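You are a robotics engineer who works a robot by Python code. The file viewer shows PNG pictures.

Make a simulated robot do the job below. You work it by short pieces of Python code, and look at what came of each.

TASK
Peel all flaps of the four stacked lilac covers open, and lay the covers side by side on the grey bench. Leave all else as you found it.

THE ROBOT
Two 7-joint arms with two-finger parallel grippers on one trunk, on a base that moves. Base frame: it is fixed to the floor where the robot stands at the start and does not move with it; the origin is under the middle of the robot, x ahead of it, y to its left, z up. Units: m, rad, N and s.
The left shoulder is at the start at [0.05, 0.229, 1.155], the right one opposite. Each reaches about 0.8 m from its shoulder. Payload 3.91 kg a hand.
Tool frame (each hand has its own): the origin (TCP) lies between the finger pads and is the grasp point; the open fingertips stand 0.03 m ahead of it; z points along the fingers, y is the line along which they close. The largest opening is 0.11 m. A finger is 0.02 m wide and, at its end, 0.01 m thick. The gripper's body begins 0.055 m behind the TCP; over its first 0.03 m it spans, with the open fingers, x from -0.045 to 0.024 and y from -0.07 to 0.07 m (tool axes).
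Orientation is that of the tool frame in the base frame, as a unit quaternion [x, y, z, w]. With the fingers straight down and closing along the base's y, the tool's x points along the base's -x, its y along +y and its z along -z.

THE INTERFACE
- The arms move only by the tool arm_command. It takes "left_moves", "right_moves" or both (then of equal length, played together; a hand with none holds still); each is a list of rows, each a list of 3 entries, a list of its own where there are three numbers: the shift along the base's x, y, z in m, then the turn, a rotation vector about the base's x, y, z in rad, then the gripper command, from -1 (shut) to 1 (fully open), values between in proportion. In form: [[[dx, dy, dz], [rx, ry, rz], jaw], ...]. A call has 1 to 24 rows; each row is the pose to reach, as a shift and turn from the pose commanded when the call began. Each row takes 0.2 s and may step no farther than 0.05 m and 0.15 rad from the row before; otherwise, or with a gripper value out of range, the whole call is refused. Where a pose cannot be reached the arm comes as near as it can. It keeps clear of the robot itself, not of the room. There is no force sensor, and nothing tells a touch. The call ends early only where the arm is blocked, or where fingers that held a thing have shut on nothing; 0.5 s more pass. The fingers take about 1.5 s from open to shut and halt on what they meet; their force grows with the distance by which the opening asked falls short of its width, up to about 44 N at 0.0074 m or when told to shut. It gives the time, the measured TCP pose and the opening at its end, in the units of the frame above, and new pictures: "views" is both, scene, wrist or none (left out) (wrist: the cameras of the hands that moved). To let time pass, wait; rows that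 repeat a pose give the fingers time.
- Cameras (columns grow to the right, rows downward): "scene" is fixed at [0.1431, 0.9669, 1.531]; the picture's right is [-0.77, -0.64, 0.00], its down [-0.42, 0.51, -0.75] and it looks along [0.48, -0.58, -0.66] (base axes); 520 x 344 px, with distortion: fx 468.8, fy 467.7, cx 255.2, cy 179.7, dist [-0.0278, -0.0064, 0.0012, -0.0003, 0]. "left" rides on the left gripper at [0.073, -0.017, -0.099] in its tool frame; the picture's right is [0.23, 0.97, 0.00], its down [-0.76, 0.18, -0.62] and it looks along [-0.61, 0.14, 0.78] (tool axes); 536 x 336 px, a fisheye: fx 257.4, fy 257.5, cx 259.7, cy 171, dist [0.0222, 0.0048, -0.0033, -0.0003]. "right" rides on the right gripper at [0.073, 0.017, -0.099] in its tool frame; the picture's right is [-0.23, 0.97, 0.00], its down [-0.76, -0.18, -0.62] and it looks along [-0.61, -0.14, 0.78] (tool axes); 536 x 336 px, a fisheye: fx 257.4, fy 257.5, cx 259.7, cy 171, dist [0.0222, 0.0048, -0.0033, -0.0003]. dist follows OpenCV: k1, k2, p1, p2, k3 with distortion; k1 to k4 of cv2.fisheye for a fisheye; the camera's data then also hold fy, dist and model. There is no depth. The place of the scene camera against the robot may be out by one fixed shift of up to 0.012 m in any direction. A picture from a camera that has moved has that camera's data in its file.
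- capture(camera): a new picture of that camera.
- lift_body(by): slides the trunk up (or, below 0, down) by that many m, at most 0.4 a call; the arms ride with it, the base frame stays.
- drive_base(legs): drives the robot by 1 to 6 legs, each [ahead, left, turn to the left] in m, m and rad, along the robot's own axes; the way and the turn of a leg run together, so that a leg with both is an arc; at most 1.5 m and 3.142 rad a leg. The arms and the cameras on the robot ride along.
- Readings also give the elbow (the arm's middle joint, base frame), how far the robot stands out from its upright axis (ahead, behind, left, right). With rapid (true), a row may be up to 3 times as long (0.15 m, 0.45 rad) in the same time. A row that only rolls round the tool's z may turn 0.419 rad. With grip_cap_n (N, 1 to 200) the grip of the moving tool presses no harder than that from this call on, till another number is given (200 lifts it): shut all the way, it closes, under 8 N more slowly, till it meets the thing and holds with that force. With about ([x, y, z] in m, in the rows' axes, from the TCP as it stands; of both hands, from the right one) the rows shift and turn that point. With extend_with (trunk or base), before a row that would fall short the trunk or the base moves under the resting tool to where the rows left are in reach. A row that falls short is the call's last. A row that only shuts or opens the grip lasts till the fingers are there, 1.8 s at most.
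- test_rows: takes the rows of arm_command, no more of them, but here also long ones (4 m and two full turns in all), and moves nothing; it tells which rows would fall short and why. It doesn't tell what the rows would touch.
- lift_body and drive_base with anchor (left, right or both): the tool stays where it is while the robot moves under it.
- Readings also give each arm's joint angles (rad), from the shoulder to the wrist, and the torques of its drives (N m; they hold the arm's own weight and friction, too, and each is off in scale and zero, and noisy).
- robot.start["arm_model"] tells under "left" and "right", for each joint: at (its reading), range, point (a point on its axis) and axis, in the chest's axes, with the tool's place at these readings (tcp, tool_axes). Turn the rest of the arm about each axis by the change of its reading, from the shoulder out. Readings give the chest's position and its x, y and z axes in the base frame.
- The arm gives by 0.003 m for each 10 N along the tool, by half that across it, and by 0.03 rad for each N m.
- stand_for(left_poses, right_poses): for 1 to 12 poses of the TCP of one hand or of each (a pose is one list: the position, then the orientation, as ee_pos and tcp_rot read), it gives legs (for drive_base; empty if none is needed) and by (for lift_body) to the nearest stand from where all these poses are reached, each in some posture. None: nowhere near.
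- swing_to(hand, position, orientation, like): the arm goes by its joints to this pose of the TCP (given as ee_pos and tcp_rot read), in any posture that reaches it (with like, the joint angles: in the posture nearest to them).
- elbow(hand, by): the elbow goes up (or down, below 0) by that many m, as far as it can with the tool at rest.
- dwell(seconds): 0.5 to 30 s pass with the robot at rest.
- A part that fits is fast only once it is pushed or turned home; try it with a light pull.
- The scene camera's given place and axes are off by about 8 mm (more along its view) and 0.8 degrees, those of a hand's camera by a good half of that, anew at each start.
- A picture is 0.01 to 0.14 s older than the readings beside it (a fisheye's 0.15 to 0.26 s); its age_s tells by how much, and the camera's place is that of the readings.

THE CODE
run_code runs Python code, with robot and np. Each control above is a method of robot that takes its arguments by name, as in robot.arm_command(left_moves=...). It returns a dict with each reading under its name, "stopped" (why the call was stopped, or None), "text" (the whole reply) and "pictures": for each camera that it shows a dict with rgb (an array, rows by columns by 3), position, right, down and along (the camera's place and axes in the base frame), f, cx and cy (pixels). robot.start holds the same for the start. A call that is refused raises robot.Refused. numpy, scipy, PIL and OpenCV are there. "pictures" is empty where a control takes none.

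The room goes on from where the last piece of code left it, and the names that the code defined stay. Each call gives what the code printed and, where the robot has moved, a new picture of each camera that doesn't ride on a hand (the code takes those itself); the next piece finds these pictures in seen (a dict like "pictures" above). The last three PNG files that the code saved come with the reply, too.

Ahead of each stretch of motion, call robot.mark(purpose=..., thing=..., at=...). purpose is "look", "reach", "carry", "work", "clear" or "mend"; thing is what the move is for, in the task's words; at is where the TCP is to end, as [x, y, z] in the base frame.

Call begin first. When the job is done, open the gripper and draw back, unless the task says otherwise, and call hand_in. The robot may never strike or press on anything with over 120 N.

Request:
begin()

```text
The code runs in /workdir/runs/start0.
time_s: 0.0
left_ee_pos: [0.279, 0.3104, 1.0693]
left_tcp_rot: [0.0, 1.0, 0.001, 0.0]
left_gripper_width: 0.11
left_joint angles: [-0.007, 1.831, 0.342, 2.384, -1.152, 1.602, -2.276]
left_joint torques: [4.36, 6.85, 4.37, -2.89, -0.02, 0.07, 0.03]
left_elbow: [0.0685, 0.5286, 1.2422]
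right_ee_pos: [0.2836, 0.0457, 1.0191]
right_tcp_rot: [0.001, 1.0, 0.001, 0.001]
right_gripper_width: 0.11
right_joint angles: [1.611, 0.108, -1.428, 1.991, 1.669, -1.689, 1.894]
right_joint torques: [11.55, -0.43, 6.74, -0.83, 0.05, -0.1, 0.01]
right_elbow: [0.3587, -0.2436, 1.1704]
trunk travel left (down, up): [-0.375, 0.128]
robot x, y, heading: [-0.0014, 0.0001, -0.001]
stands out: [0.418, 0.295, 0.597, 0.304]
chest position: [-0.0004, -0.0002, 1.1554]
chest axes: [[1.0, 0.0, 0.0], [0.0, 1.0, 0.0], [0.0, 0.0, 1.0]]
at 0 s; pictures: scene
```

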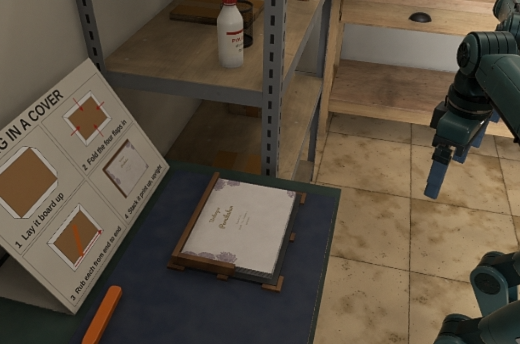

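```python
from PIL import Image
import cv2
print(robot.start.keys())
print(robot.start['text'])
print(robot.start['arm_model'])
for c in ['scene','left','right']:
    r=robot.capture(camera=c)
    p=r['pictures'][c]
    print({k:v for k,v in p.items() if k!='rgb'})
    Image.fromarray(p['rgb']).resize((p['rgb'].shape[1]*2,p['rgb'].shape[0]*2),Image.LANCZOS).save(f'{c}.png')
```

```text
dict_keys(['stopped', 'text', 'time_s', 'left_ee_pos', 'left_tcp_rot', 'left_gripper_width', 'left_joint angles', 'left_joint torques', 'left_elbow', 'right_ee_pos', 'right_tcp_rot', 'right_gripper_width', 'right_joint angles', 'right_joint torques', 'right_elbow', 'trunk travel left (down, up)', 'robot x, y, heading', 'stands out', 'chest position', 'chest axes', 'pictures', 'arm_model'])
time_s: 0.0
left_ee_pos: [0.279, 0.3104, 1.0693]
left_tcp_rot: [0.0, 1.0, 0.001, 0.0]
left_gripper_width: 0.11
left_joint angles: [-0.007, 1.831, 0.342, 2.384, -1.152, 1.602, -2.276]
left_joint torques: [4.36, 6.85, 4.37, -2.89, -0.02, 0.07, 0.03]
left_elbow: [0.0685, 0.5286, 1.2422]
right_ee_pos: [0.2836, 0.0457, 1.0191]
right_tcp_rot: [0.001, 1.0, 0.001, 0.001]
right_gripper_width: 0.11
right_joint angles: [1.611, 0.108, -1.428, 1.991, 1.669, -1.689, 1.894]
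right_joint torques: [11.55, -0.43, 6.74, -0.83, 0.05, -0.1, 0.01]
right_elbow: [0.3587, -0.2436, 1.1704]
trunk travel left (down, up): [-0.375, 0.128]
robot x, y, heading: [-0.0014, 0.0001, -0.001]
stands out: [0.418, 0.295, 0.597, 0.304]
chest position: [-0.0004, -0.0002, 1.1554]
chest axes: [[1.0, 0.0, 0.0], [0.0, 1.0, 0.0], [0.0, 0.0, 1.0]]
{'left': {'at': [-0.00716, 1.83102, 0.34208, 2.38325, -1.15122, 1.60204, -2.27521], 'range': [[-1.15192, 2.96706], [-0.40143, 2.56563], [-2.56563, 2.56563], [0.03491, 2.51327], [-2.86234, 2.86234], [-2.00713, 2.00713], [-3.00197, 3.00197]], 'point': [[0.05, 0.1646, 0.0], [0.05, 0.229, 0.0], [0.0502, 0.3189, 0.0239], [0.0695, 0.5268, 0.0861], [0.1454, 0.4658, 0.0973], [0.2776, 0.3106, 0.1037], [0.2776, 0.3106, 0.0487]], 'axis': [[0.0, -1.0, 0.0], [1.0, 0.0, -0.0072], [-0.0019, -0.9663, -0.2573], [0.3288, 0.2424, -0.9128], [-0.6481, 0.7609, -0.0314], [0.7613, 0.6484, 0.0002], [-0.0003, 0.0, 1.0]], 'slides': [False, False, False, False, False, False, False], 'tcp': [0.2777, 0.3106, -0.0863], 'tool_axes': [[-1.0, -0.0011, -0.0003], [-0.0011, 1.0, 0.0], [0.0003, 0.0, -1.0]]}, 'right': {'at': [1.61146, 0.10821, -1.42681, 1.99194, 1.66888, -1.68913, 1.89316], 'range': [[-1.15192, 2.96706], [-0.40143, 2.56563], [-2.56563, 2.56563], [0.03491, 2.51327], [-2.86234, 2.86234], [-2.00713, 2.00713], [-3.00197, 3.00197]], 'point': [[0.05, -0.1646, 0.0], [0.05, -0.229, 0.0], [0.1424, -0.239, 0.0038], [0.3599, -0.2428, 0.0155], [0.3488, -0.1463, 0.0288], [0.2847, 0.0459, 0.0529], [0.2847, 0.0459, -0.0021]], 'axis': [[0.0, -1.0, 0.0], [0.0407, 0.0, -0.9992], [0.9933, -0.108, 0.0405], [-0.0558, -0.1426, 0.9882], [-0.3139, 0.9421, 0.1182], [0.9487, 0.3161, 0.0], [0.0, 0.0001, -1.0]], 'slides': [False, False, False, False, False, False, False], 'tcp':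 [0.2847, 0.0459, -0.1371], 'tool_axes': [[-1.0, 0.0007, 0.0], [0.0007, 1.0, 0.0001], [0.0, 0.0001, -1.0]]}}
{'position': array([0.1431, 0.9669, 1.531 ]), 'right': array([-0.7716, -0.6361,  0.    ]), 'down': array([-0.4195,  0.5088, -0.7518]), 'along': array([ 0.4782, -0.5801, -0.6594]), 'f': 468.8, 'cx': 255.2, 'cy': 179.7, 'fy': 467.7, 'dist': array([-0.0278, -0.0064,  0.0012, -0.0003,  0.    ]), 'model': 'radial', 'age_s': 0.053}
{'position': array([0.2048, 0.2941, 1.1662]), 'right': array([-0.2285,  0.9736,  0.0015]), 'down': array([0.7615, 0.1777, 0.6232]), 'along': array([ 0.6065,  0.1435, -0.782 ]), 'f': 257.4, 'cx': 259.7, 'cy': 171.0, 'fy': 257.5, 'dist': array([ 0.0222,  0.0048, -0.0033, -0.0003]), 'model': 'fisheye', 'age_s': 0.21}
{'position': array([0.2099, 0.0635, 1.1164]), 'right': array([ 0.227 ,  0.9739, -0.0018]), 'down': array([ 0.7627, -0.1767,  0.6222]), 'along': array([ 0.6056, -0.1425, -0.7829]), 'f': 257.4, 'cx': 259.7, 'cy': 171.0, 'fy': 257.5, 'dist': array([ 0.0222,  0.0048, -0.0033, -0.0003]), 'model': 'fisheye', 'age_s': 0.177}
at 0 s; pictures: scene.png, left.png, right.png
```

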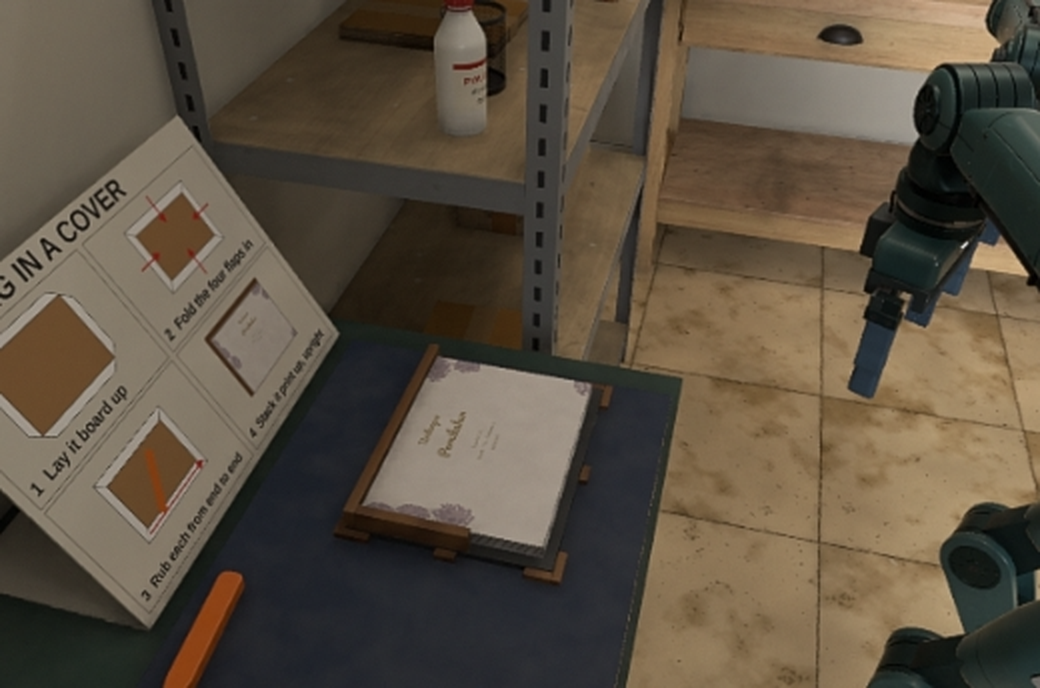

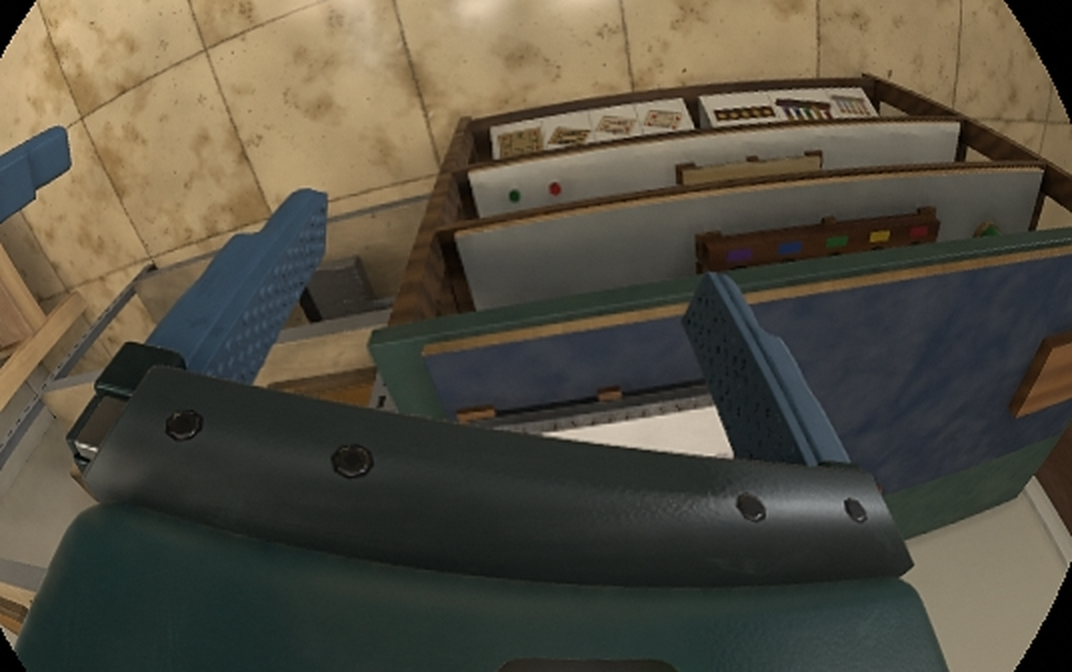

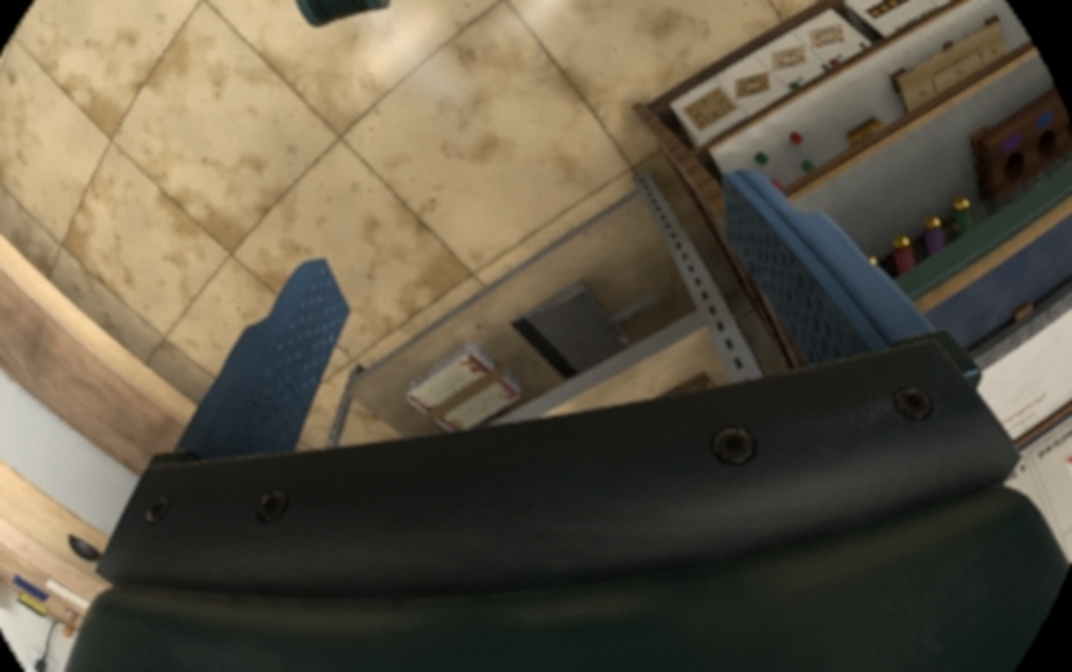

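```python
P={c:robot.capture(camera=c)['pictures'][c] for c in ['scene','left','right']}
def crop(p,box,s,name,rot=0):
    rgb=p['rgb'] if isinstance(p,dict) else p
    im=Image.fromarray(rgb).crop(box)
    im=im.resize((int(im.width*s),int(im.height*s)),Image.BICUBIC)
    if rot: im=im.rotate(rot,expand=True)
    im.save(name)
def avg(c,n=8):
    ps=[robot.capture(camera=c)['pictures'][c] for i in range(n)]
    p=dict(ps[-1]); p['rgb']=np.mean([q['rgb'].astype(float) for q in ps],0).round().astype(np.uint8); return p
S0=avg('scene',10)
crop(S0,(150,160,330,310),6,'a.png')
crop(S0,(0,50,190,330),4.5,'b.png')
L0=avg('left',6)
crop(L0,(150,0,536,336),3,'c.png',180)
```

```text
at 0 s; pictures: a.png, b.png, c.png
```

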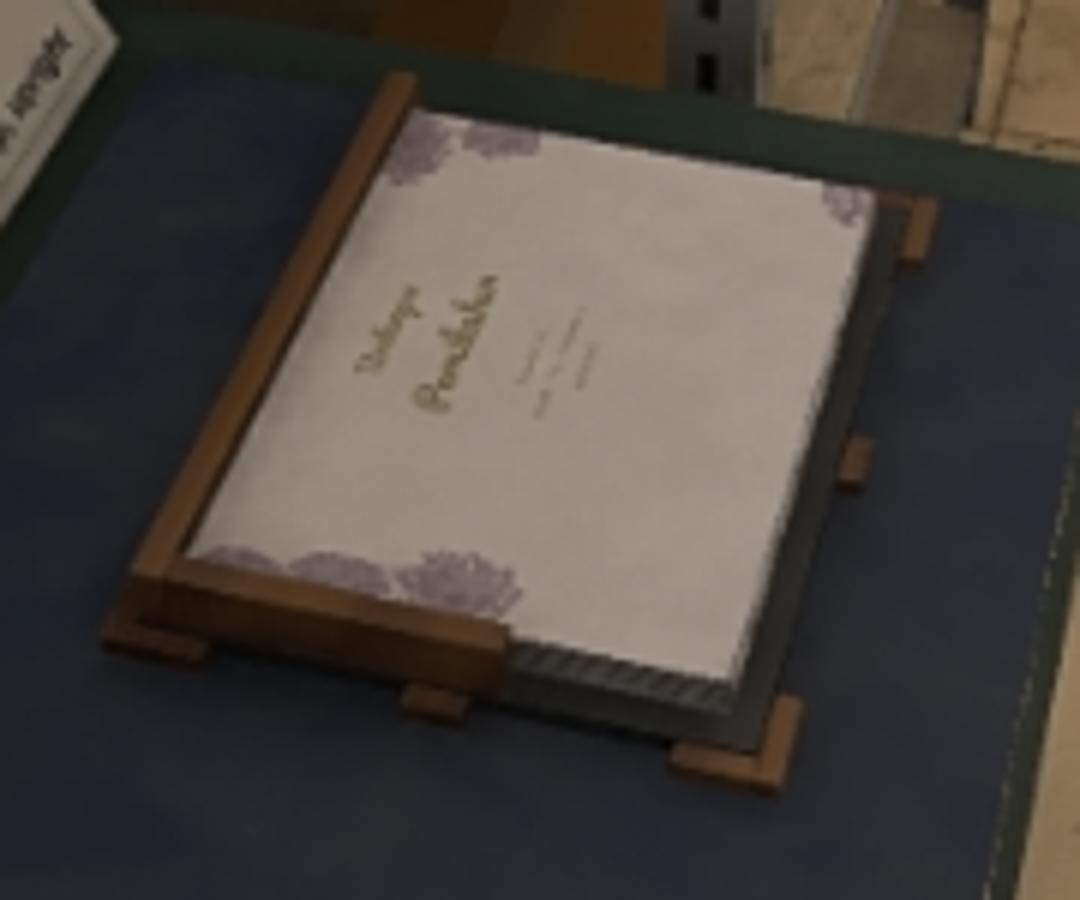

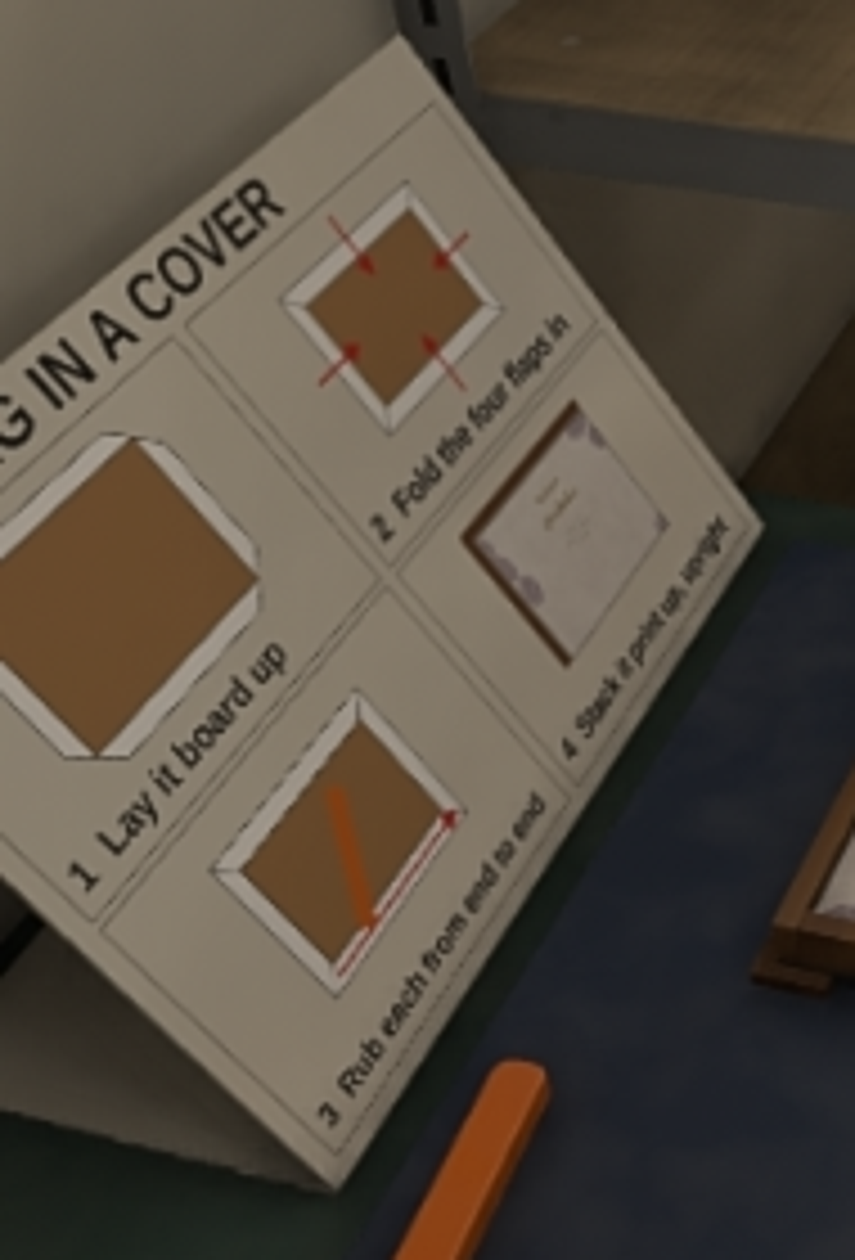

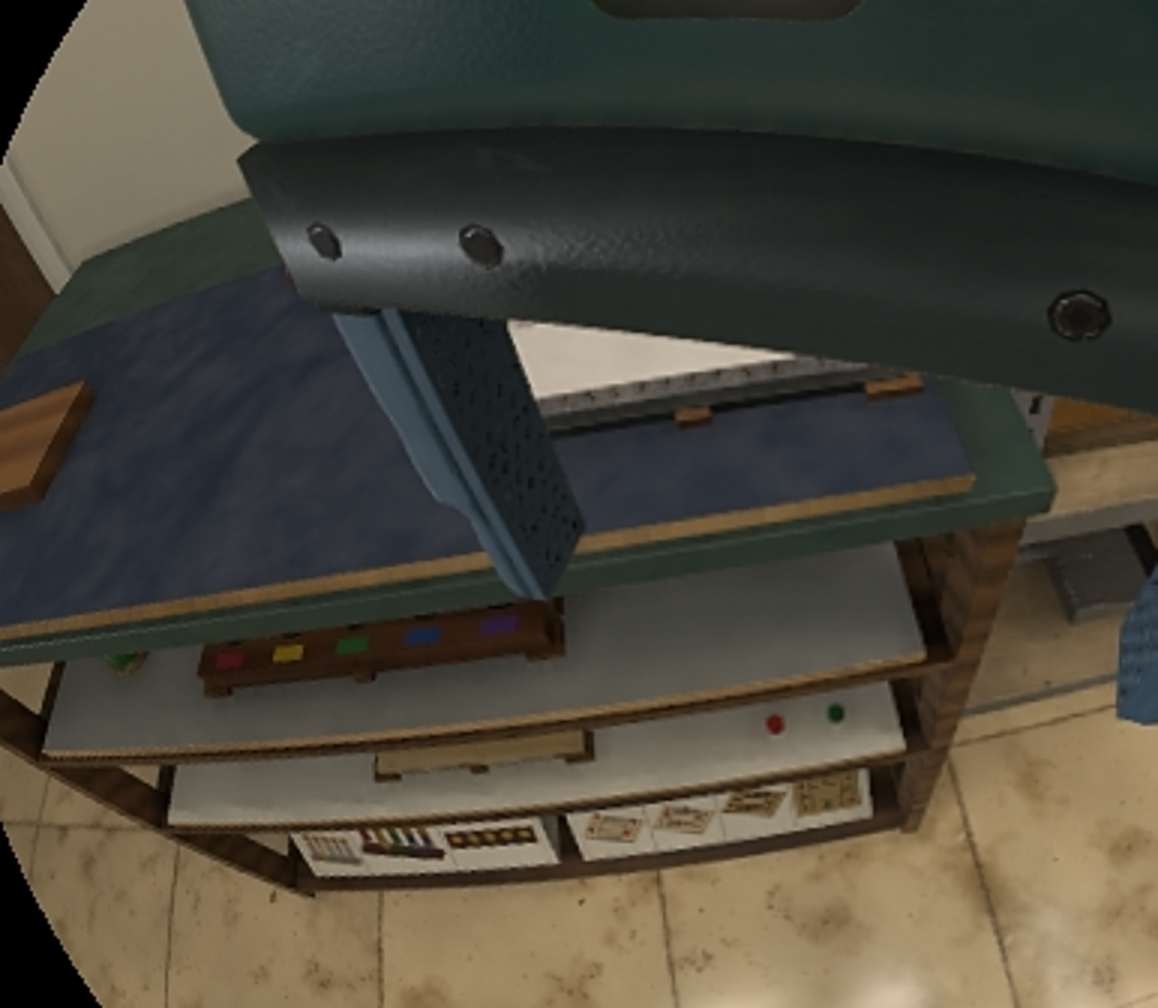

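```python
from scipy.spatial.transform import Rotation as R
np.set_printoptions(precision=4,suppress=True,linewidth=150)
def Kof(p): return np.array([[p['f'],0,p['cx']],[0,p['fy'],p['cy']],[0,0,1.]])
def Rof(p): return np.array([p['right'],p['down'],p['along']]).T
def ray(p,uv):
    uv=np.array(uv,float).reshape(-1,1,2)
    if p['model']=='fisheye': n=cv2.fisheye.undistortPoints(uv,Kof(p),np.array(p['dist'],float))
    else: n=cv2.undistortPoints(uv,Kof(p),np.array(p['dist'],float))
    n=n.reshape(-1,2); d=np.c_[n,np.ones(len(n))]@Rof(p).T
    d/=np.linalg.norm(d,axis=1)[:,None]
    return d[0] if len(d)==1 else d
def proj(p,X):
    X=np.array(X,float).reshape(-1,3); c=(X-p['position'])@Rof(p)
    if p['model']=='fisheye':
        r=np.hypot(c[:,0],c[:,1]); th=np.arctan2(r,c[:,2]); k=p['dist']
        td=th*(1+k[0]*th**2+k[1]*th**4+k[2]*th**6+k[3]*th**8); td=np.where(th>1.5,10,td)
        s=td/np.maximum(r,1e-9); x=c[:,0]*s; y=c[:,1]*s
    else:
        z=np.maximum(c[:,2],1e-3);a=c[:,0]/z; b=c[:,1]/z; k=p['dist']; r2=np.minimum(a*a+b*b,1.5); f=1+k[0]*r2+k[1]*r2*r2
        x=a*f+2*k[2]*a*b+k[3]*(r2+2*a*a); y=b*f+k[2]*(r2+2*b*b)+2*k[3]*a*b
    o=np.c_[p['f']*x+p['cx'],p['fy']*y+p['cy']]
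    return o[0] if len(o)==1 else o
def onz(p,uv,z):
    d=ray(p,uv); return p['position']+d*(z-p['position'][2])/d[2]
def tri(*obs):
    A=np.zeros((3,3));b=np.zeros(3)
    for p,uv in obs:
        d=ray(p,uv);M=np.eye(3)-np.outer(d,d);A+=M;b+=M@p['position']
    X=np.linalg.solve(A,b)
    return X,[np.round(proj(p,X)-uv,1) for p,uv in obs]
def ortho(p,z,x0,x1,y0,y1,res=0.001,name=None,grid=0.05,gain=1):
    xs=np.arange(x1,x0,-res); ys=np.arange(y1,y0,-res)
    Y,X=np.meshgrid(ys,xs); uv=proj(p,np.c_[X.ravel(),Y.ravel(),np.full(X.size,z)]).astype(np.float32)
    im=cv2.remap(p['rgb'],uv[:,0].reshape(X.shape),uv[:,1].reshape(X.shape),cv2.INTER_CUBIC)
    im=np.clip(im.astype(float)*gain,0,255).astype(np.uint8)
    if grid:
        for gx in np.arange(np.ceil(x0/grid)*grid,x1,grid):
            r=int(round((x1-gx)/res)); cv2.putText(im,f'{gx:.2f}',(2,r+4),0,0.4,(255,255,0),1)
            for gy in np.arange(np.ceil(y0/grid)*grid,y1,grid):
                c=int(round((y1-gy)/res)); cv2.drawMarker(im,(c,r),(0,255,255),0,5)
        for gy in np.arange(np.ceil(y0/grid)*grid,y1,grid):
            c=int(round((y1-gy)/res)); cv2.putText(im,f'{gy:.2f}',(c-14,10),0,0.4,(255,255,0),1)
    if name: Image.fromarray(im).save(name)
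    return im
sa=lambda X,Y:(150+X/6-.5,160+Y/6-.5)
lc=lambda X,Y:(150+(1158-X)/3-.5,(1008-Y)/3-.5)
print(tri((S0,sa(938,200)),(L0,lc(922,382))))
print(tri((S0,sa(873,438)),(L0,lc(710,414))))
print(tri((S0,(340.5,189)),(L0,lc(1054,484))))
print(tri((S0,(338,197)),(L0,lc(973,477))))
```

```text
(array([0.5381, 0.3193, 0.8458]), [array([-1.2, -4. ]), array([ 2.4, -4.4])])
(array([0.4855, 0.4327, 0.8475]), [array([-1.4, -3. ]), array([ 1.6, -3.4])])
(array([0.501 , 0.2319, 0.8177]), [array([-1.4, -4. ]), array([ 2.6, -4.7])])
(array([0.4799, 0.2803, 0.8378]), [array([-1.3, -3.3]), array([ 2.1, -4.1])])
at 0 s; pictures: none, as the robot has not moved
```

```python
ortho(S0,0.838,0.2,1.2,0.1,1.3,0.0012,'a.png',0.1,1.6)
ortho(L0,0.838,0.0,1.2,0.1,1.5,0.0014,'b.png',0.1,1.6)
R0=avg('right',6)
crop(R0,(0,0,536,336),2.2,'c.png',180)
```

```text
at 0 s; pictures: a.png, b.png, c.png
```

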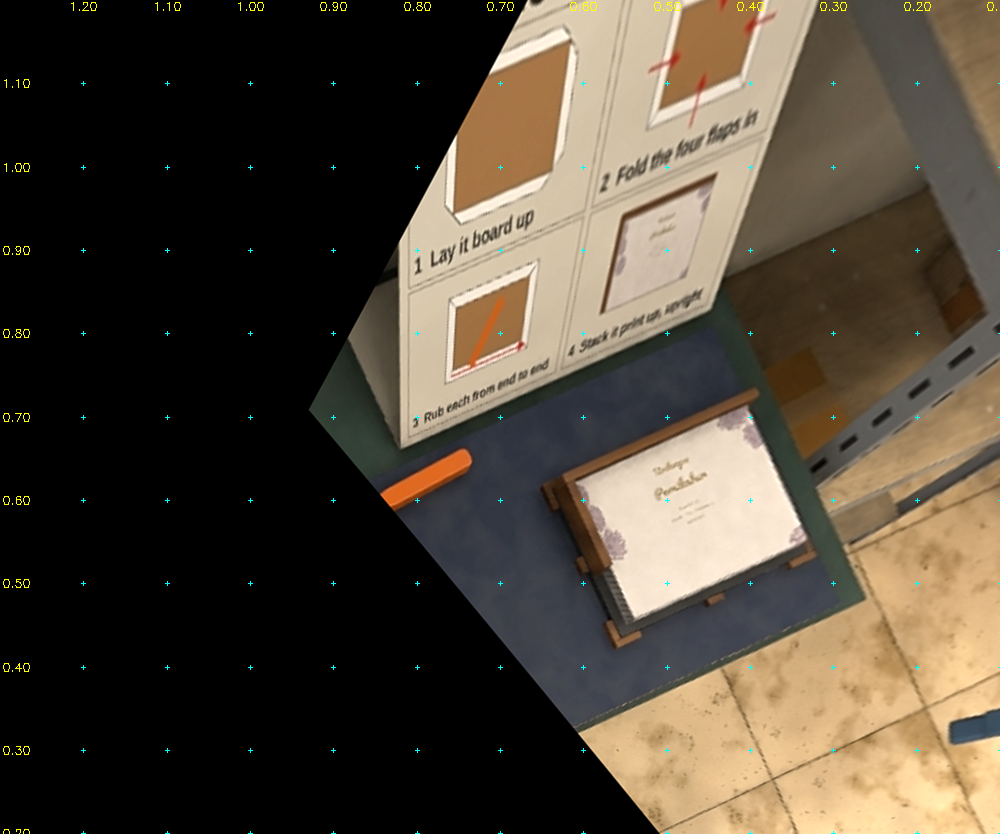

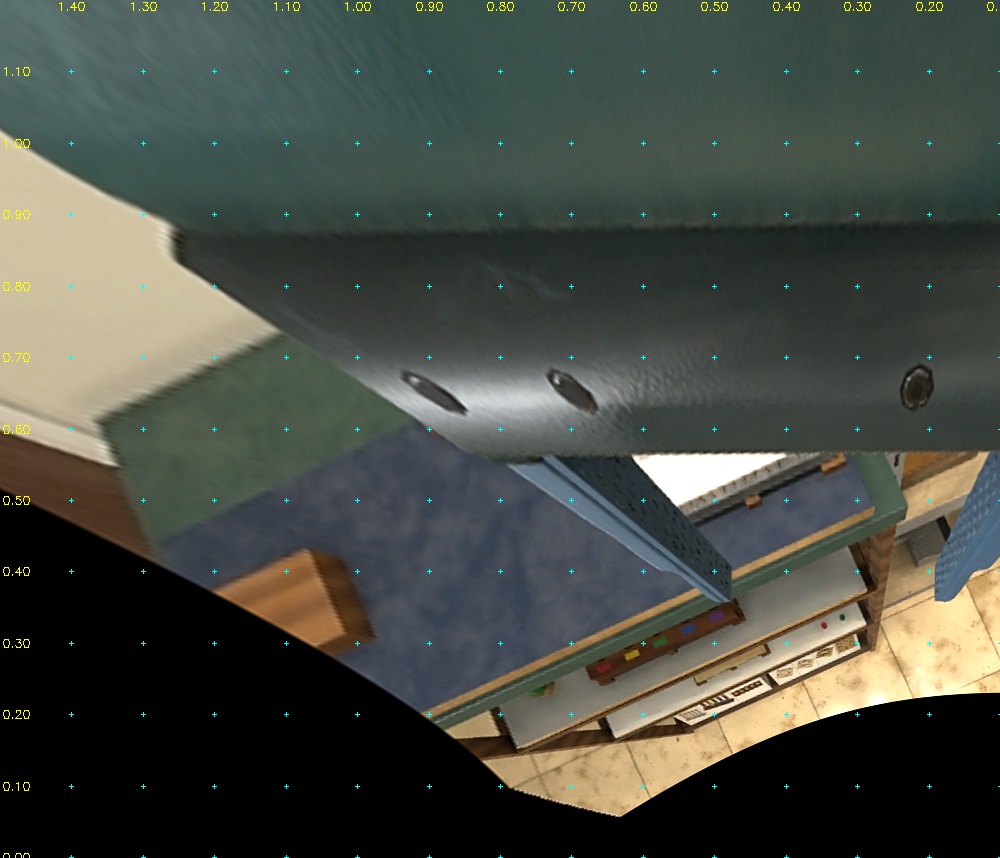

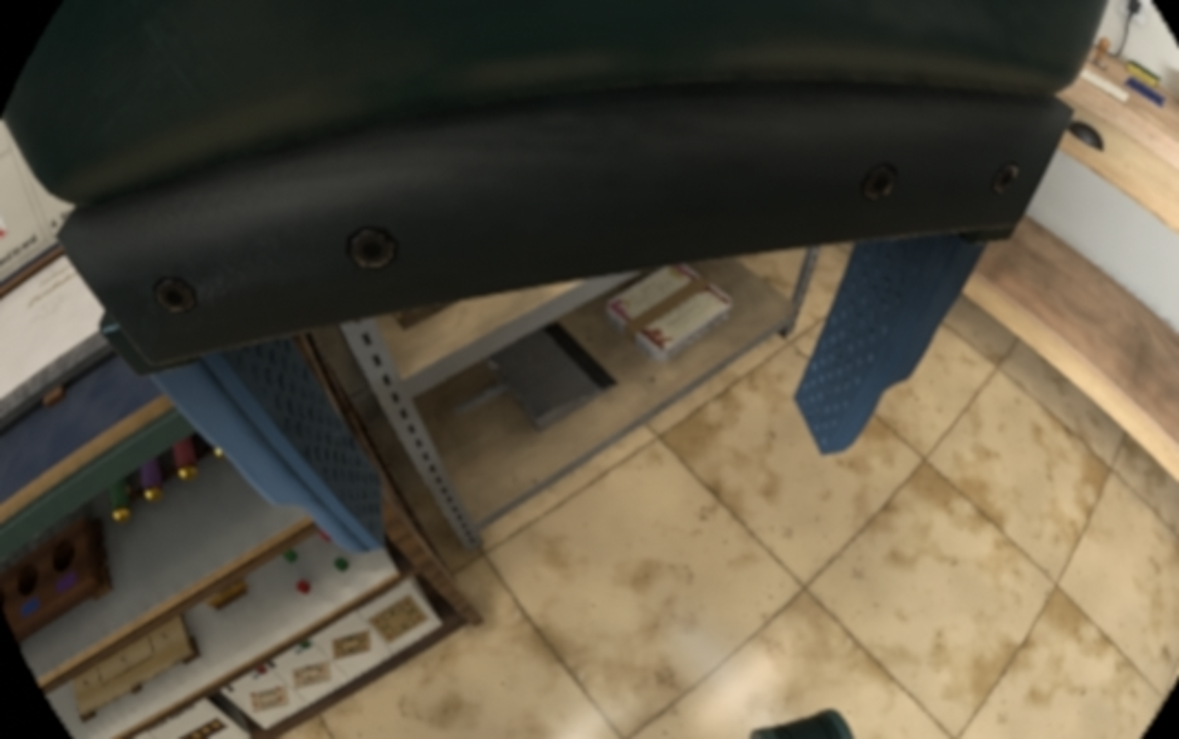

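```python
ST=dict(robot.start)
CMD={}; JAW={'left':1.0,'right':1.0}
def sync(r=None,hands=('left','right')):
    global ST
    if r is not None: ST={**ST,**{k:v for k,v in r.items()}}
    for h in hands: CMD[h]=(np.array(ST[h+'_ee_pos'],float),R.from_quat(ST[h+'_tcp_rot']))
sync()
DOWN=R.from_quat([0,1,0,0])
Rz=lambda d:R.from_euler('z',d,degrees=True)
Ry=lambda d:R.from_euler('y',d,degrees=True)
Rx=lambda d:R.from_euler('x',d,degrees=True)
def ori(head,tilt=0,roll=0): return Rz(head)*Ry(-tilt)*DOWN*Rz(roll)
jw=lambda w:float(np.clip(w/0.055-1,-1,1))
def path(h,wps,step=0.045,astep=0.14):
    p,q=CMD[h]; j=JAW[h]; out=[]
    for w in wps:
        p1=p if w[0] is None else np.array(w[0],float); q1=q if w[1] is None else w[1]
        j1=j if len(w)<3 or w[2] is None else w[2]
        s=w[3] if len(w)>3 else step
        rv=(q1*q.inv()).as_rotvec()
        n=max(1,int(np.ceil(max(np.linalg.norm(p1-p)/s,np.linalg.norm(rv)/astep)-1e-6)))
        for i in range(1,n+1): out.append((p+(p1-p)*i/n,R.from_rotvec(rv*i/n)*q,j1))
        p,q,j=p1,q1,j1
    return out
def rows(h,ps):
    p,q=CMD[h]; return [[(a-p).tolist(),(b*q.inv()).as_rotvec().tolist(),float(j)] for a,b,j in ps]
def pad(PS):
    n=max(len(v) for v in PS.values())
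    for h in PS: PS[h]=PS[h]+[PS[h][-1]]*(n-len(PS[h]))
    return n
def brief(hs=('left','right')):
    for h in hs:
        e=np.array(ST[h+'_ee_pos'])-CMD[h][0]; a=np.degrees((R.from_quat(ST[h+'_tcp_rot'])*CMD[h][1].inv()).as_rotvec())
        print(h,ST[h+'_ee_pos'],'err mm',np.round(e*1e3,1),'deg',np.round(a,1),'w',ST[h+'_gripper_width'],'\n   q',ST[h+'_joint angles'],'tau',ST[h+'_joint torques'],'elb',ST[h+'_elbow'])
def go(left=None,right=None,quiet=False,step=0.045,astep=0.14,**kw):
    global ST
    PS={h:path(h,w,step,astep) for h,w in (('left',left),('right',right)) if w}
    n=pad(PS)
    for i in range(0,n,24):
        r=robot.arm_command(**{h+'_moves':rows(h,PS[h][i:i+24]) for h in PS},**kw)
        ST={**ST,**r}
        for h in PS:
            l=PS[h][i:i+24][-1]; CMD[h]=(l[0],l[1]); JAW[h]=l[2]
        if r['stopped']:
            print('STOPPED',r['stopped']); print(r['text']); brief(PS); sync(r,PS); return False
    if not quiet: brief(PS)
    return True
def test(left=None,right=None):
    PS={h:path(h,w,0.3,0.7) for h,w in (('left',left),('right',right)) if w}
    pad(PS)
    print(robot.test_rows(**{h+'_moves':rows(h,PS[h]) for h in PS})['text'])
test(left=[([0.25,0.40,1.15],ori(80,55))])
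test(right=[([0.30,-0.15,1.10],ori(-95,55))])
```

```text
left hand would fall short: row 2, 3 (row 2: joint 4 at its end (1 is at the shoulder); short by 0.041 m and 0.576 rad; the last pose is in reach with the trunk moved by -0.05 m; with extend_with the robot looks for a place from which the rows are in reach)
every row is in reach
at 0 s; pictures: scene
```

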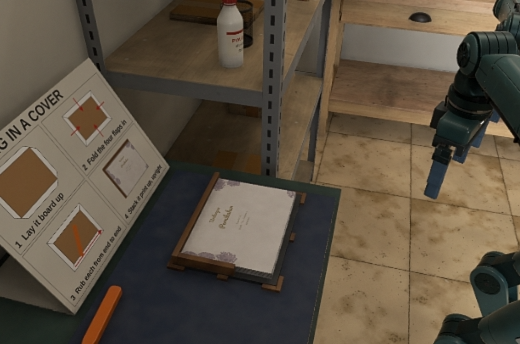

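```python
test(left=[([0.30,0.60,1.15],ori(70,50))],right=[([0.30,-0.25,1.10],ori(-105,55))])
```

```text
every row is in reach
at 0 s; pictures: scene
```

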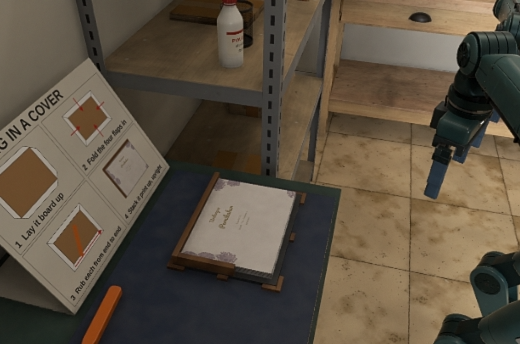

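```python
robot.mark(purpose='look',thing='grey bench',at=[0.28,0.58,1.15])
go(left=[([0.28,0.58,1.15],ori(70,50))])
L1=avg('left',6)
crop(L1,(0,0,536,336),2.2,'a.png',180)
```

```text
left [0.2797, 0.5805, 1.1501] err mm [-0.3  0.5  0.1] deg [-0.1 -0.3  0.2] w 0.11 
   q [-0.899, 1.265, 1.497, 2.238, -2.337, 1.981, -1.974] tau [1.95, 5.9, 4.72, -0.66, -0.67, -0.19, 0.04] elb [-0.0075, 0.5337, 1.1079]
at 3 s; pictures: scene, a.png
```

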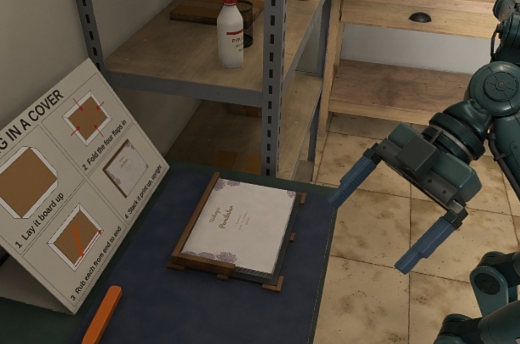

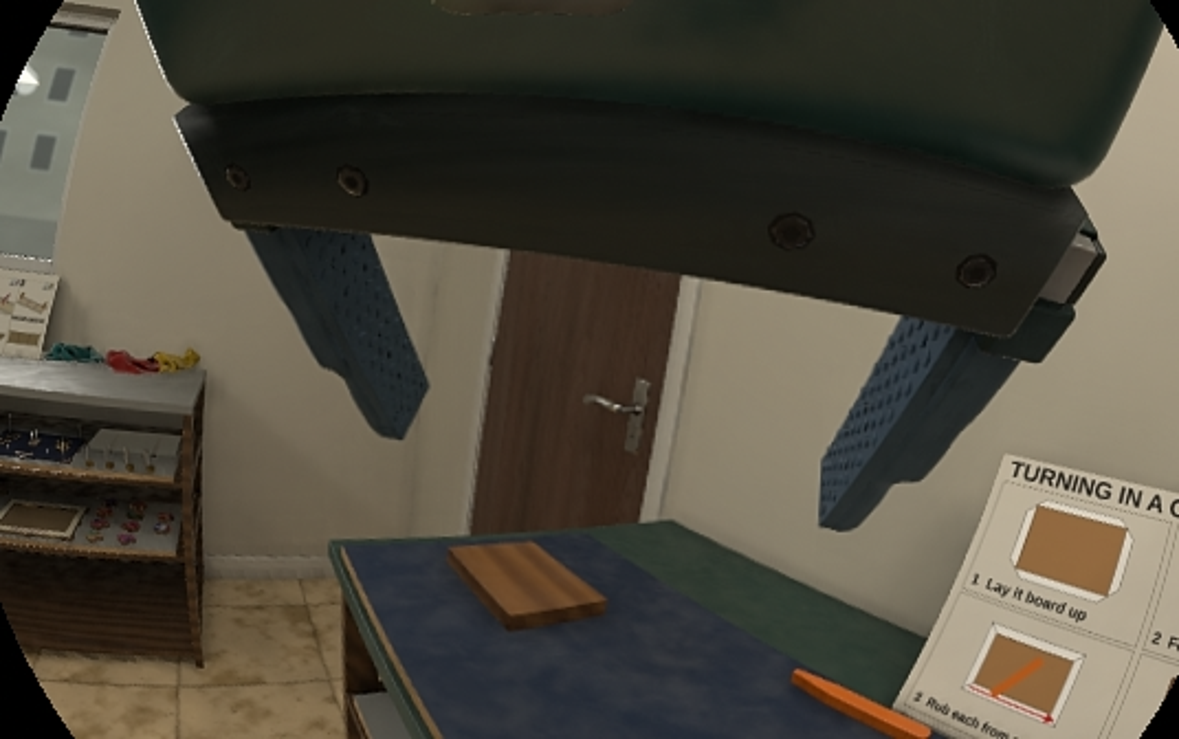

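```python
def fr(X,Y,s=2.2): return (536-X/s-.5,336-Y/s-.5)
f=onz(L1,fr(200,666),0); print('foot',f)
d=ray(L1,fr(193,402)); t=np.linalg.norm((f-L1['position'])[:2])/np.linalg.norm(d[:2]); top=L1['position']+d*t; print('top corner',top)
print(onz(L1,fr(205,369),top[2]),onz(L1,fr(0,388),top[2]))
print('wall',onz(L1,fr(210,578),0),onz(L1,fr(330,575),0))
print('own table foot', onz(R0,fr(478,622),0), onz(L0,lc(912,832),0),onz(L0,lc(310,897),0))
for n,uv in dict(c1=(329,542),c2=(668,520),m1=(343,545),m2=(590,532)).items(): print(n,onz(L1,fr(*uv),0.83))
for uv in [(447,548),(533,542),(606,600),(505,615)]: print(onz(L1,fr(*uv),0.856))
crop(L1,(420,10,536,230),5,'a.png',180)
ortho(L1,0.838,-0.1,1.0,0.5,1.5,0.0012,'b.png',0.1,1.6)
```

```text
foot [-0.514   1.8571  0.    ]
top corner [-0.5208  1.8533  0.818 ]
[-0.7718  2.3752  0.818 ] [-0.9228  1.518   0.818 ]
wall [-0.7321  2.4001  0.    ] [-0.2916  2.657   0.    ]
own table foot [0.4956 0.2545 0.    ] [0.5053 0.2359 0.    ] [0.0977 1.1383 0.    ]
c1 [0.0719 1.1736 0.83  ]
c2 [0.6455 1.4866 0.83  ]
m1 [0.0919 1.1729 0.83  ]
m2 [0.4659 1.371  0.83  ]
[0.2332 1.1626 0.856 ]
[0.3524 1.2269 0.856 ]
[0.428 1.061 0.856]
[0.306  1.0017 0.856 ]
at 3 s; pictures: a.png, b.png
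```

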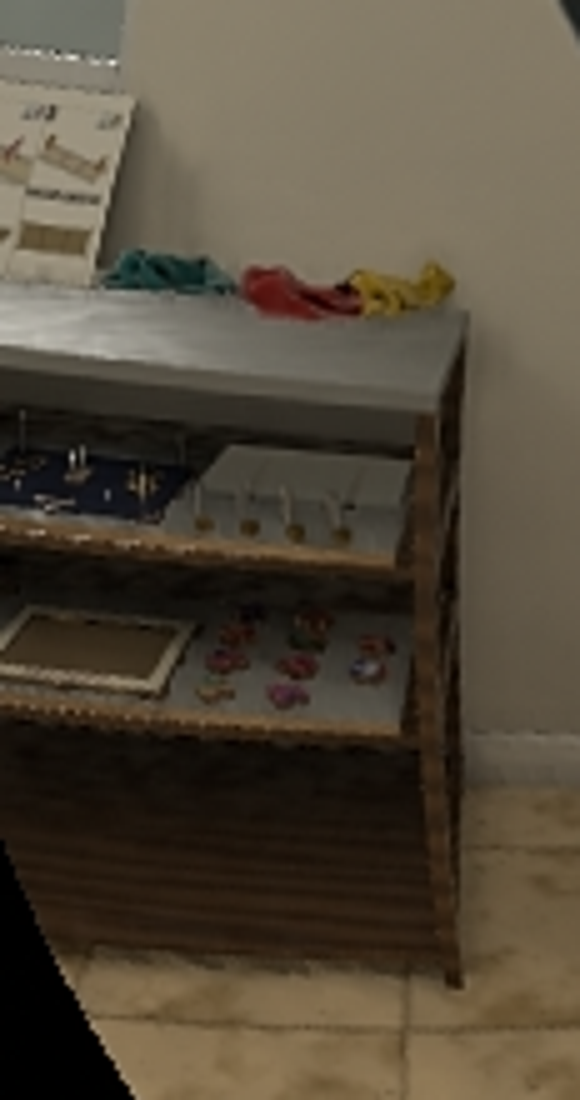

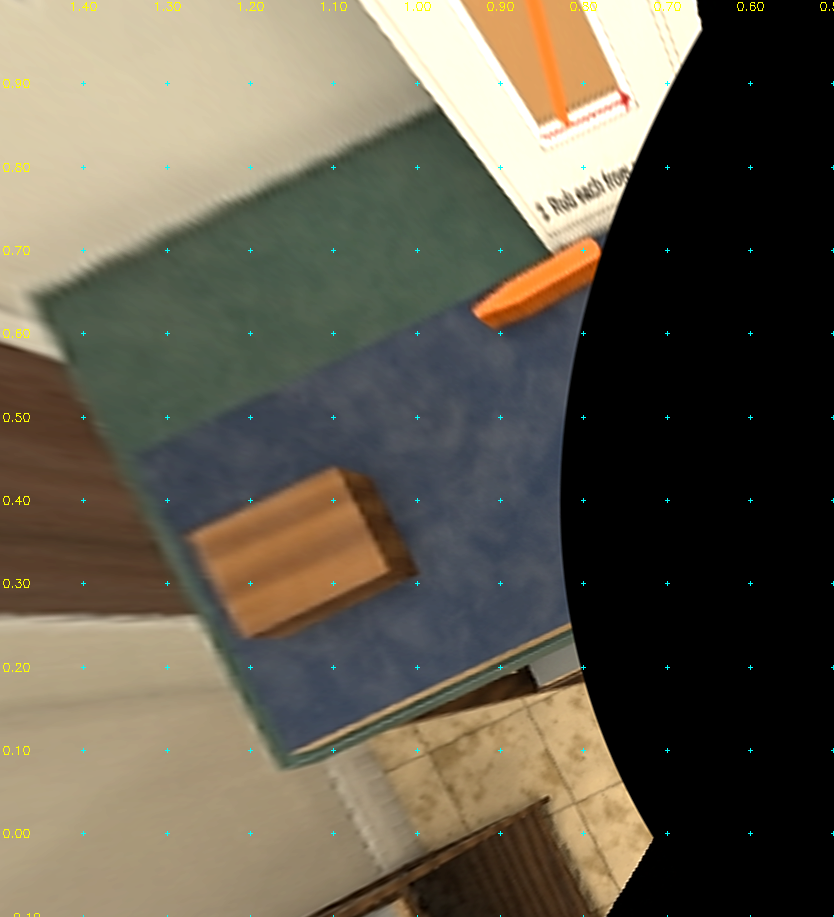

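```python
HB=24.5; OB=np.array([0.495,0.235,0.])
def W(u,v=None,z=None):
    a=np.array(u,float) if v is None else np.array([u,v,z],float)
    return OB+Rz(HB).apply(a)
def B(X): return Rz(-HB).apply(np.array(X,float)-OB)
def bo(head,tilt=0,roll=0): return ori(head+HB,tilt,roll)
def tob(p):
    q=dict(p); q['position']=B(p['position'])
    for k in ('right','down','along'): q[k]=Rz(-HB).apply(np.array(p[k]))
    return q
def leg(cur,tgt):
    th=(tgt[2]-cur[2]+np.pi)%(2*np.pi)-np.pi; c,s=np.cos(cur[2]),np.sin(cur[2])
    d=np.array([[c,s],[-s,c]])@(np.array(tgt[:2])-cur[:2])
    V=np.eye(2) if abs(th)<1e-5 else np.array([[np.sin(th),-(1-np.cos(th))],[1-np.cos(th),np.sin(th)]])/th
    a=np.linalg.solve(V,d); return [float(a[0]),float(a[1]),float(th)]
t=W(-0.47,0.42,0); lg=leg(np.array(ST['robot x, y, heading']),[t[0],t[1],np.radians(HB)]); print(t,lg)
robot.mark(purpose='reach',thing='stacked lilac covers',at=W(-0.19,0.46,1.02).tolist())
r=robot.drive_base(legs=[lg]); sync(r); print(r['text'])
AM=robot.start['arm_model']
def fk(h,q,full=False):
    m=AM[h]; Rm=np.eye(3); t=np.zeros(3); pts=[]
    for i in range(7):
        a=np.array(m['axis'][i]); a=a/np.linalg.norm(a); p=np.array(m['point'][i]); pts.append(Rm@p+t)
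        Ri=cv2.Rodrigues(a*(q[i]-m['at'][i]))[0]; t=Rm@(p-Ri@p)+t; Rm=Rm@Ri
    o=(Rm@np.array(m['tcp'])+t, Rm@np.array(m['tool_axes']).T)
    return o+(pts,) if full else o
from scipy.optimize import least_squares
def chest(): return np.array(ST['chest position']),np.array(ST['chest axes']).T
def ik(h,pos,rot,q0=None,ch=None,wm=0.004):
    cp,cR=ch or chest(); p=cR.T@(np.array(pos)-cp); Rt=cR.T@rot.as_matrix()
    rg=np.array(AM[h]['range']); mid=rg.mean(1); half=(rg[:,1]-rg[:,0])/2
    q0=np.clip(np.array(ST[h+'_joint angles'] if q0 is None else q0),rg[:,0]+1e-3,rg[:,1]-1e-3)
    def f(q):
        a,b=fk(h,q); return np.r_[(a-p)*3,cv2.Rodrigues(b@Rt.T)[0].ravel(),wm*((q-mid)/half)**3]
    s=least_squares(f,q0,bounds=(rg[:,0],rg[:,1]),max_nfev=100)
    return s.x,np.linalg.norm(s.fun[:6]),np.min(half-abs(s.x-mid))
cp,cR=chest()
for h in ('left','right'): print(cp+cR@fk(h,ST[h+'_joint angles'])[0],ST[h+'_ee_pos'])
```

```text
[-0.1069  0.4223  0.    ] [-0.013798026042703346, 0.43828038487439913, 0.42860566673861067]
time_s: 7.7
left_ee_pos: [-0.0987, 1.0704, 1.1492]
left_tcp_rot: [0.667, -0.613, -0.311, -0.288]
left_gripper_width: 0.11
left_joint angles: [-0.901, 1.264, 1.499, 2.239, -2.337, 1.979, -1.979]
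left_joint torques: [2.25, 6.52, 4.71, -0.78, -0.57, -0.13, 0.05]
left_elbow: [-0.3366, 0.903, 1.1069]
right_ee_pos: [0.1307, 0.5872, 1.0183]
right_tcp_rot: [-0.214, 0.977, 0.0, 0.0]
right_gripper_width: 0.11
right_joint angles: [1.614, 0.108, -1.426, 1.991, 1.672, -1.689, 1.894]
right_joint torques: [11.07, 0.04, 6.67, -0.46, 0.05, -0.05, -0.01]
right_elbow: [0.3221, 0.3564, 1.1743]
trunk travel left (down, up): [-0.374, 0.129]
robot x, y, heading: [-0.108, 0.4269, 0.433]
stands out: [0.418, 0.295, 0.629, 0.304]
chest position: [-0.1072, 0.4257, 1.1538]
chest axes: [[0.9077, 0.4196, -0.0001], [-0.4196, 0.9077, 0.0003], [0.0003, -0.0002, 1.0]]
[-0.0979  1.069   1.1491] [-0.0987, 1.0704, 1.1492]
[0.1319 0.5869 1.0175] [0.1307, 0.5872, 1.0183]
at 8 s; pictures: scene
```

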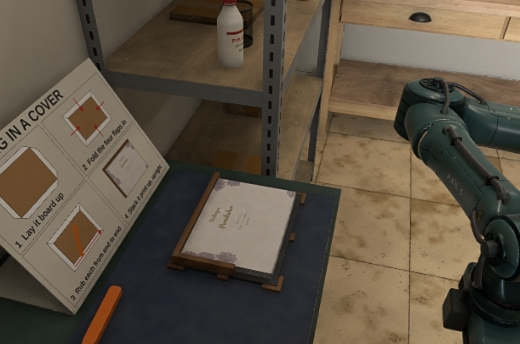

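```python
Sb=tob(S0)
for uv in [(413,110),(875,190),(730,680),(187,557)]: print(onz(Sb,sa(*uv),0.862))
print(B(ST['chest position']))
for roll in (90,0,-90):
    q,e,m=ik('right',W(0.02,0.22,0.865),bo(0,90,roll),[0,0.3,0,1.5,0,0,0]); print(roll,q,e,m)
for pose in [((0.02,0.26,0.94),(-15,10,0)),((0.14,0.22,0.89),(-15,10,0)),((0.14,0.22,0.89),(-60,20,0))]:
    q,e,m=ik('left',W(pose[0]),bo(*pose[1])); print(pose,q,e,m)
test(right=[(W(-0.06,0.18,0.87),bo(0,90,90))])
test(right=[(W(-0.06,0.18,0.87),bo(0,90,-90))])
test(left=[(W(0.02,0.30,0.94),bo(-20,10,0))])
```

```text
[0.2597 0.09   0.862 ]
[0.0896 0.0887 0.862 ]
[0.0888 0.3092 0.862 ]
[0.2606 0.3069 0.862 ]
[-0.4689  0.4233  1.1538]
90 [-0.234  -0.0545 -0.0379  1.9265 -0.2401 -0.1251  1.7469] 1.3092542795871773e-05 0.3468995624110516
0 [-0.1942  0.2226 -0.247   1.9266 -1.083  -0.3301  1.2301] 9.089941606669776e-07 0.5866767400116946
-90 [-0.1651  0.3175 -0.3268  1.9266 -1.1311 -0.4214 -0.2164] 2.582510056640971e-06 0.5867139921176805
((0.02, 0.26, 0.94), (-15, 10, 0)) [-1.1519  2.5656  1.1707  2.0314 -1.5117  0.8986 -1.9937] 0.7405084848665767 4.440892098500626e-16
((0.14, 0.22, 0.89), (-15, 10, 0)) [-1.1519  2.5656  1.0706  1.8971 -1.4991  0.7568 -2.1399] 0.9970952162954955 4.440892098500626e-16
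((0.14, 0.22, 0.89), (-60, 20, 0)) [-1.1519  2.5656  1.0313  1.8834 -1.4041  0.5701 -2.9725] 0.9183099534277639 4.440892098500626e-16
right hand would fall short: row 2, 3 (row 2: joint 4 at its end (1 is at the shoulder); short by 0.115 m and 0.698 rad; another posture of the arm reaches the last pose; with extend_with the robot looks for a place from which the rows are in reach)
every row is in reach
left hand would fall short: row 2, 3 (row 2: joint 1, 2 at its end (1 is at the shoulder); short by 0.026 m and 0.052 rad; another posture of the arm reaches the last pose; with extend_with the robot looks for a place from which the rows are in reach)
at 8 s; pictures: scene
```

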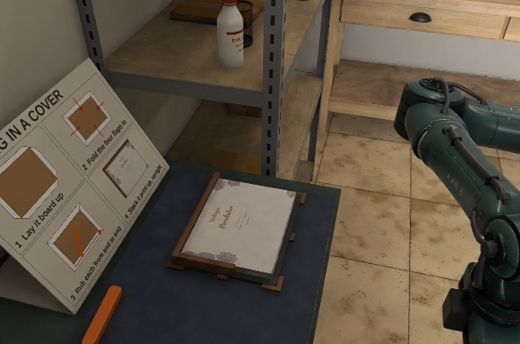

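```python
rng=np.random.default_rng(0)
def iks(h,pos,rot,n=14):
    rg=np.array(AM[h]['range']); out=[]
    for i in range(n):
        q,e,m=ik(h,pos,rot,rg.mean(1)+(rng.random(7)-.5)*(rg[:,1]-rg[:,0])*0.8)
        if e<2e-3 and not any(np.linalg.norm(q-o[0])<0.3 for o in out): out.append((q,m))
    return sorted(out,key=lambda o:-o[1])
def show(h,pos,o):
    print(h,pos,o)
    cp,cR=chest()
    for q,m in iks(h,W(pos),bo(*o))[:3]: print('   ',np.round(q,2),round(m,2),'elbow',np.round(B(cp+cR@fk(h,q,True)[2][3]),2))
show('left',(0.04,0.2,0.862),(0,90,90))
show('left',(0.04,0.2,0.862),(0,90,-90))
show('left',(0.0,0.55,0.98),(0,90,90))
show('left',(0.0,0.55,0.98),(0,90,-90))
show('left',(-0.03,0.27,0.93),(-10,60,90))
show('right',(0.17,0.2,0.89),(0,25,0))
show('right',(0.02,0.18,0.97),(0,25,0))
```

```text
left (0.04, 0.2, 0.862) (0, 90, 90)
left (0.04, 0.2, 0.862) (0, 90, -90)
left (0.0, 0.55, 0.98) (0, 90, 90)
    [ 0.02  0.27 -0.58  2.22 -0.8  -0.85 -0.69] 0.29 elbow [-0.4   0.73  0.85]
    [ 0.33  0.58 -0.94  2.22 -0.79 -1.16 -0.34] 0.29 elbow [-0.32  0.81  0.9 ]
    [ 1.12  0.72 -1.78  2.22  2.56  1.59 -2.97] 0.03 elbow [-0.2   0.84  1.04]
left (0.0, 0.55, 0.98) (0, 90, -90)
    [-0.15 -0.06 -0.36  2.22 -0.64 -0.59  2.01] 0.29 elbow [-0.45  0.63  0.85]
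    [-0.05  0.15 -0.49  2.22 -0.77 -0.75  2.31] 0.29 elbow [-0.42  0.69  0.85]
    [ 0.14  0.42 -0.72  2.22  2.33  0.99 -0.53] 0.29 elbow [-0.37  0.77  0.87]
left (-0.03, 0.27, 0.93) (-10, 60, 90)
    [ 0.8  -0.15 -1.36  1.66 -0.23 -1.6  -0.35] 0.25 elbow [-0.2   0.59  0.94]
    [ 0.6  -0.21 -1.21  1.66 -0.42 -1.53 -0.55] 0.19 elbow [-0.25  0.57  0.91]
    [ 0.35 -0.33 -1.02  1.66  2.51  1.4   2.36] 0.08 elbow [-0.31  0.54  0.89]
right (0.17, 0.2, 0.89) (0, 25, 0)
    [ 1.28  0.61 -1.38  1.27  1.06 -1.18  0.71] 0.83 elbow [-0.16  0.04  1.08]
    [ 1.47  0.61 -1.71  1.27 -1.9   1.03 -2.36] 0.64 elbow [-0.15  0.03  1.13]
    [ 0.94  0.43 -0.71  1.27  0.64 -1.45  0.47] 0.56 elbow [-0.18  0.08  1.  ]
right (0.02, 0.18, 0.97) (0, 25, 0)
    [ 1.41  1.03 -1.42  2.02  1.14 -1.38  1.02] 0.49 elbow [-0.24 -0.06  1.13]
    [ 1.57  1.03 -1.61  2.02 -1.96  1.31 -2.09] 0.49 elbow [-0.24 -0.06  1.15]
    [ 1.08  0.96 -1.01  2.02  1.03 -1.56  0.92] 0.45 elbow [-0.24 -0.05  1.07]
at 8 s; pictures: none, as the robot has not moved
```

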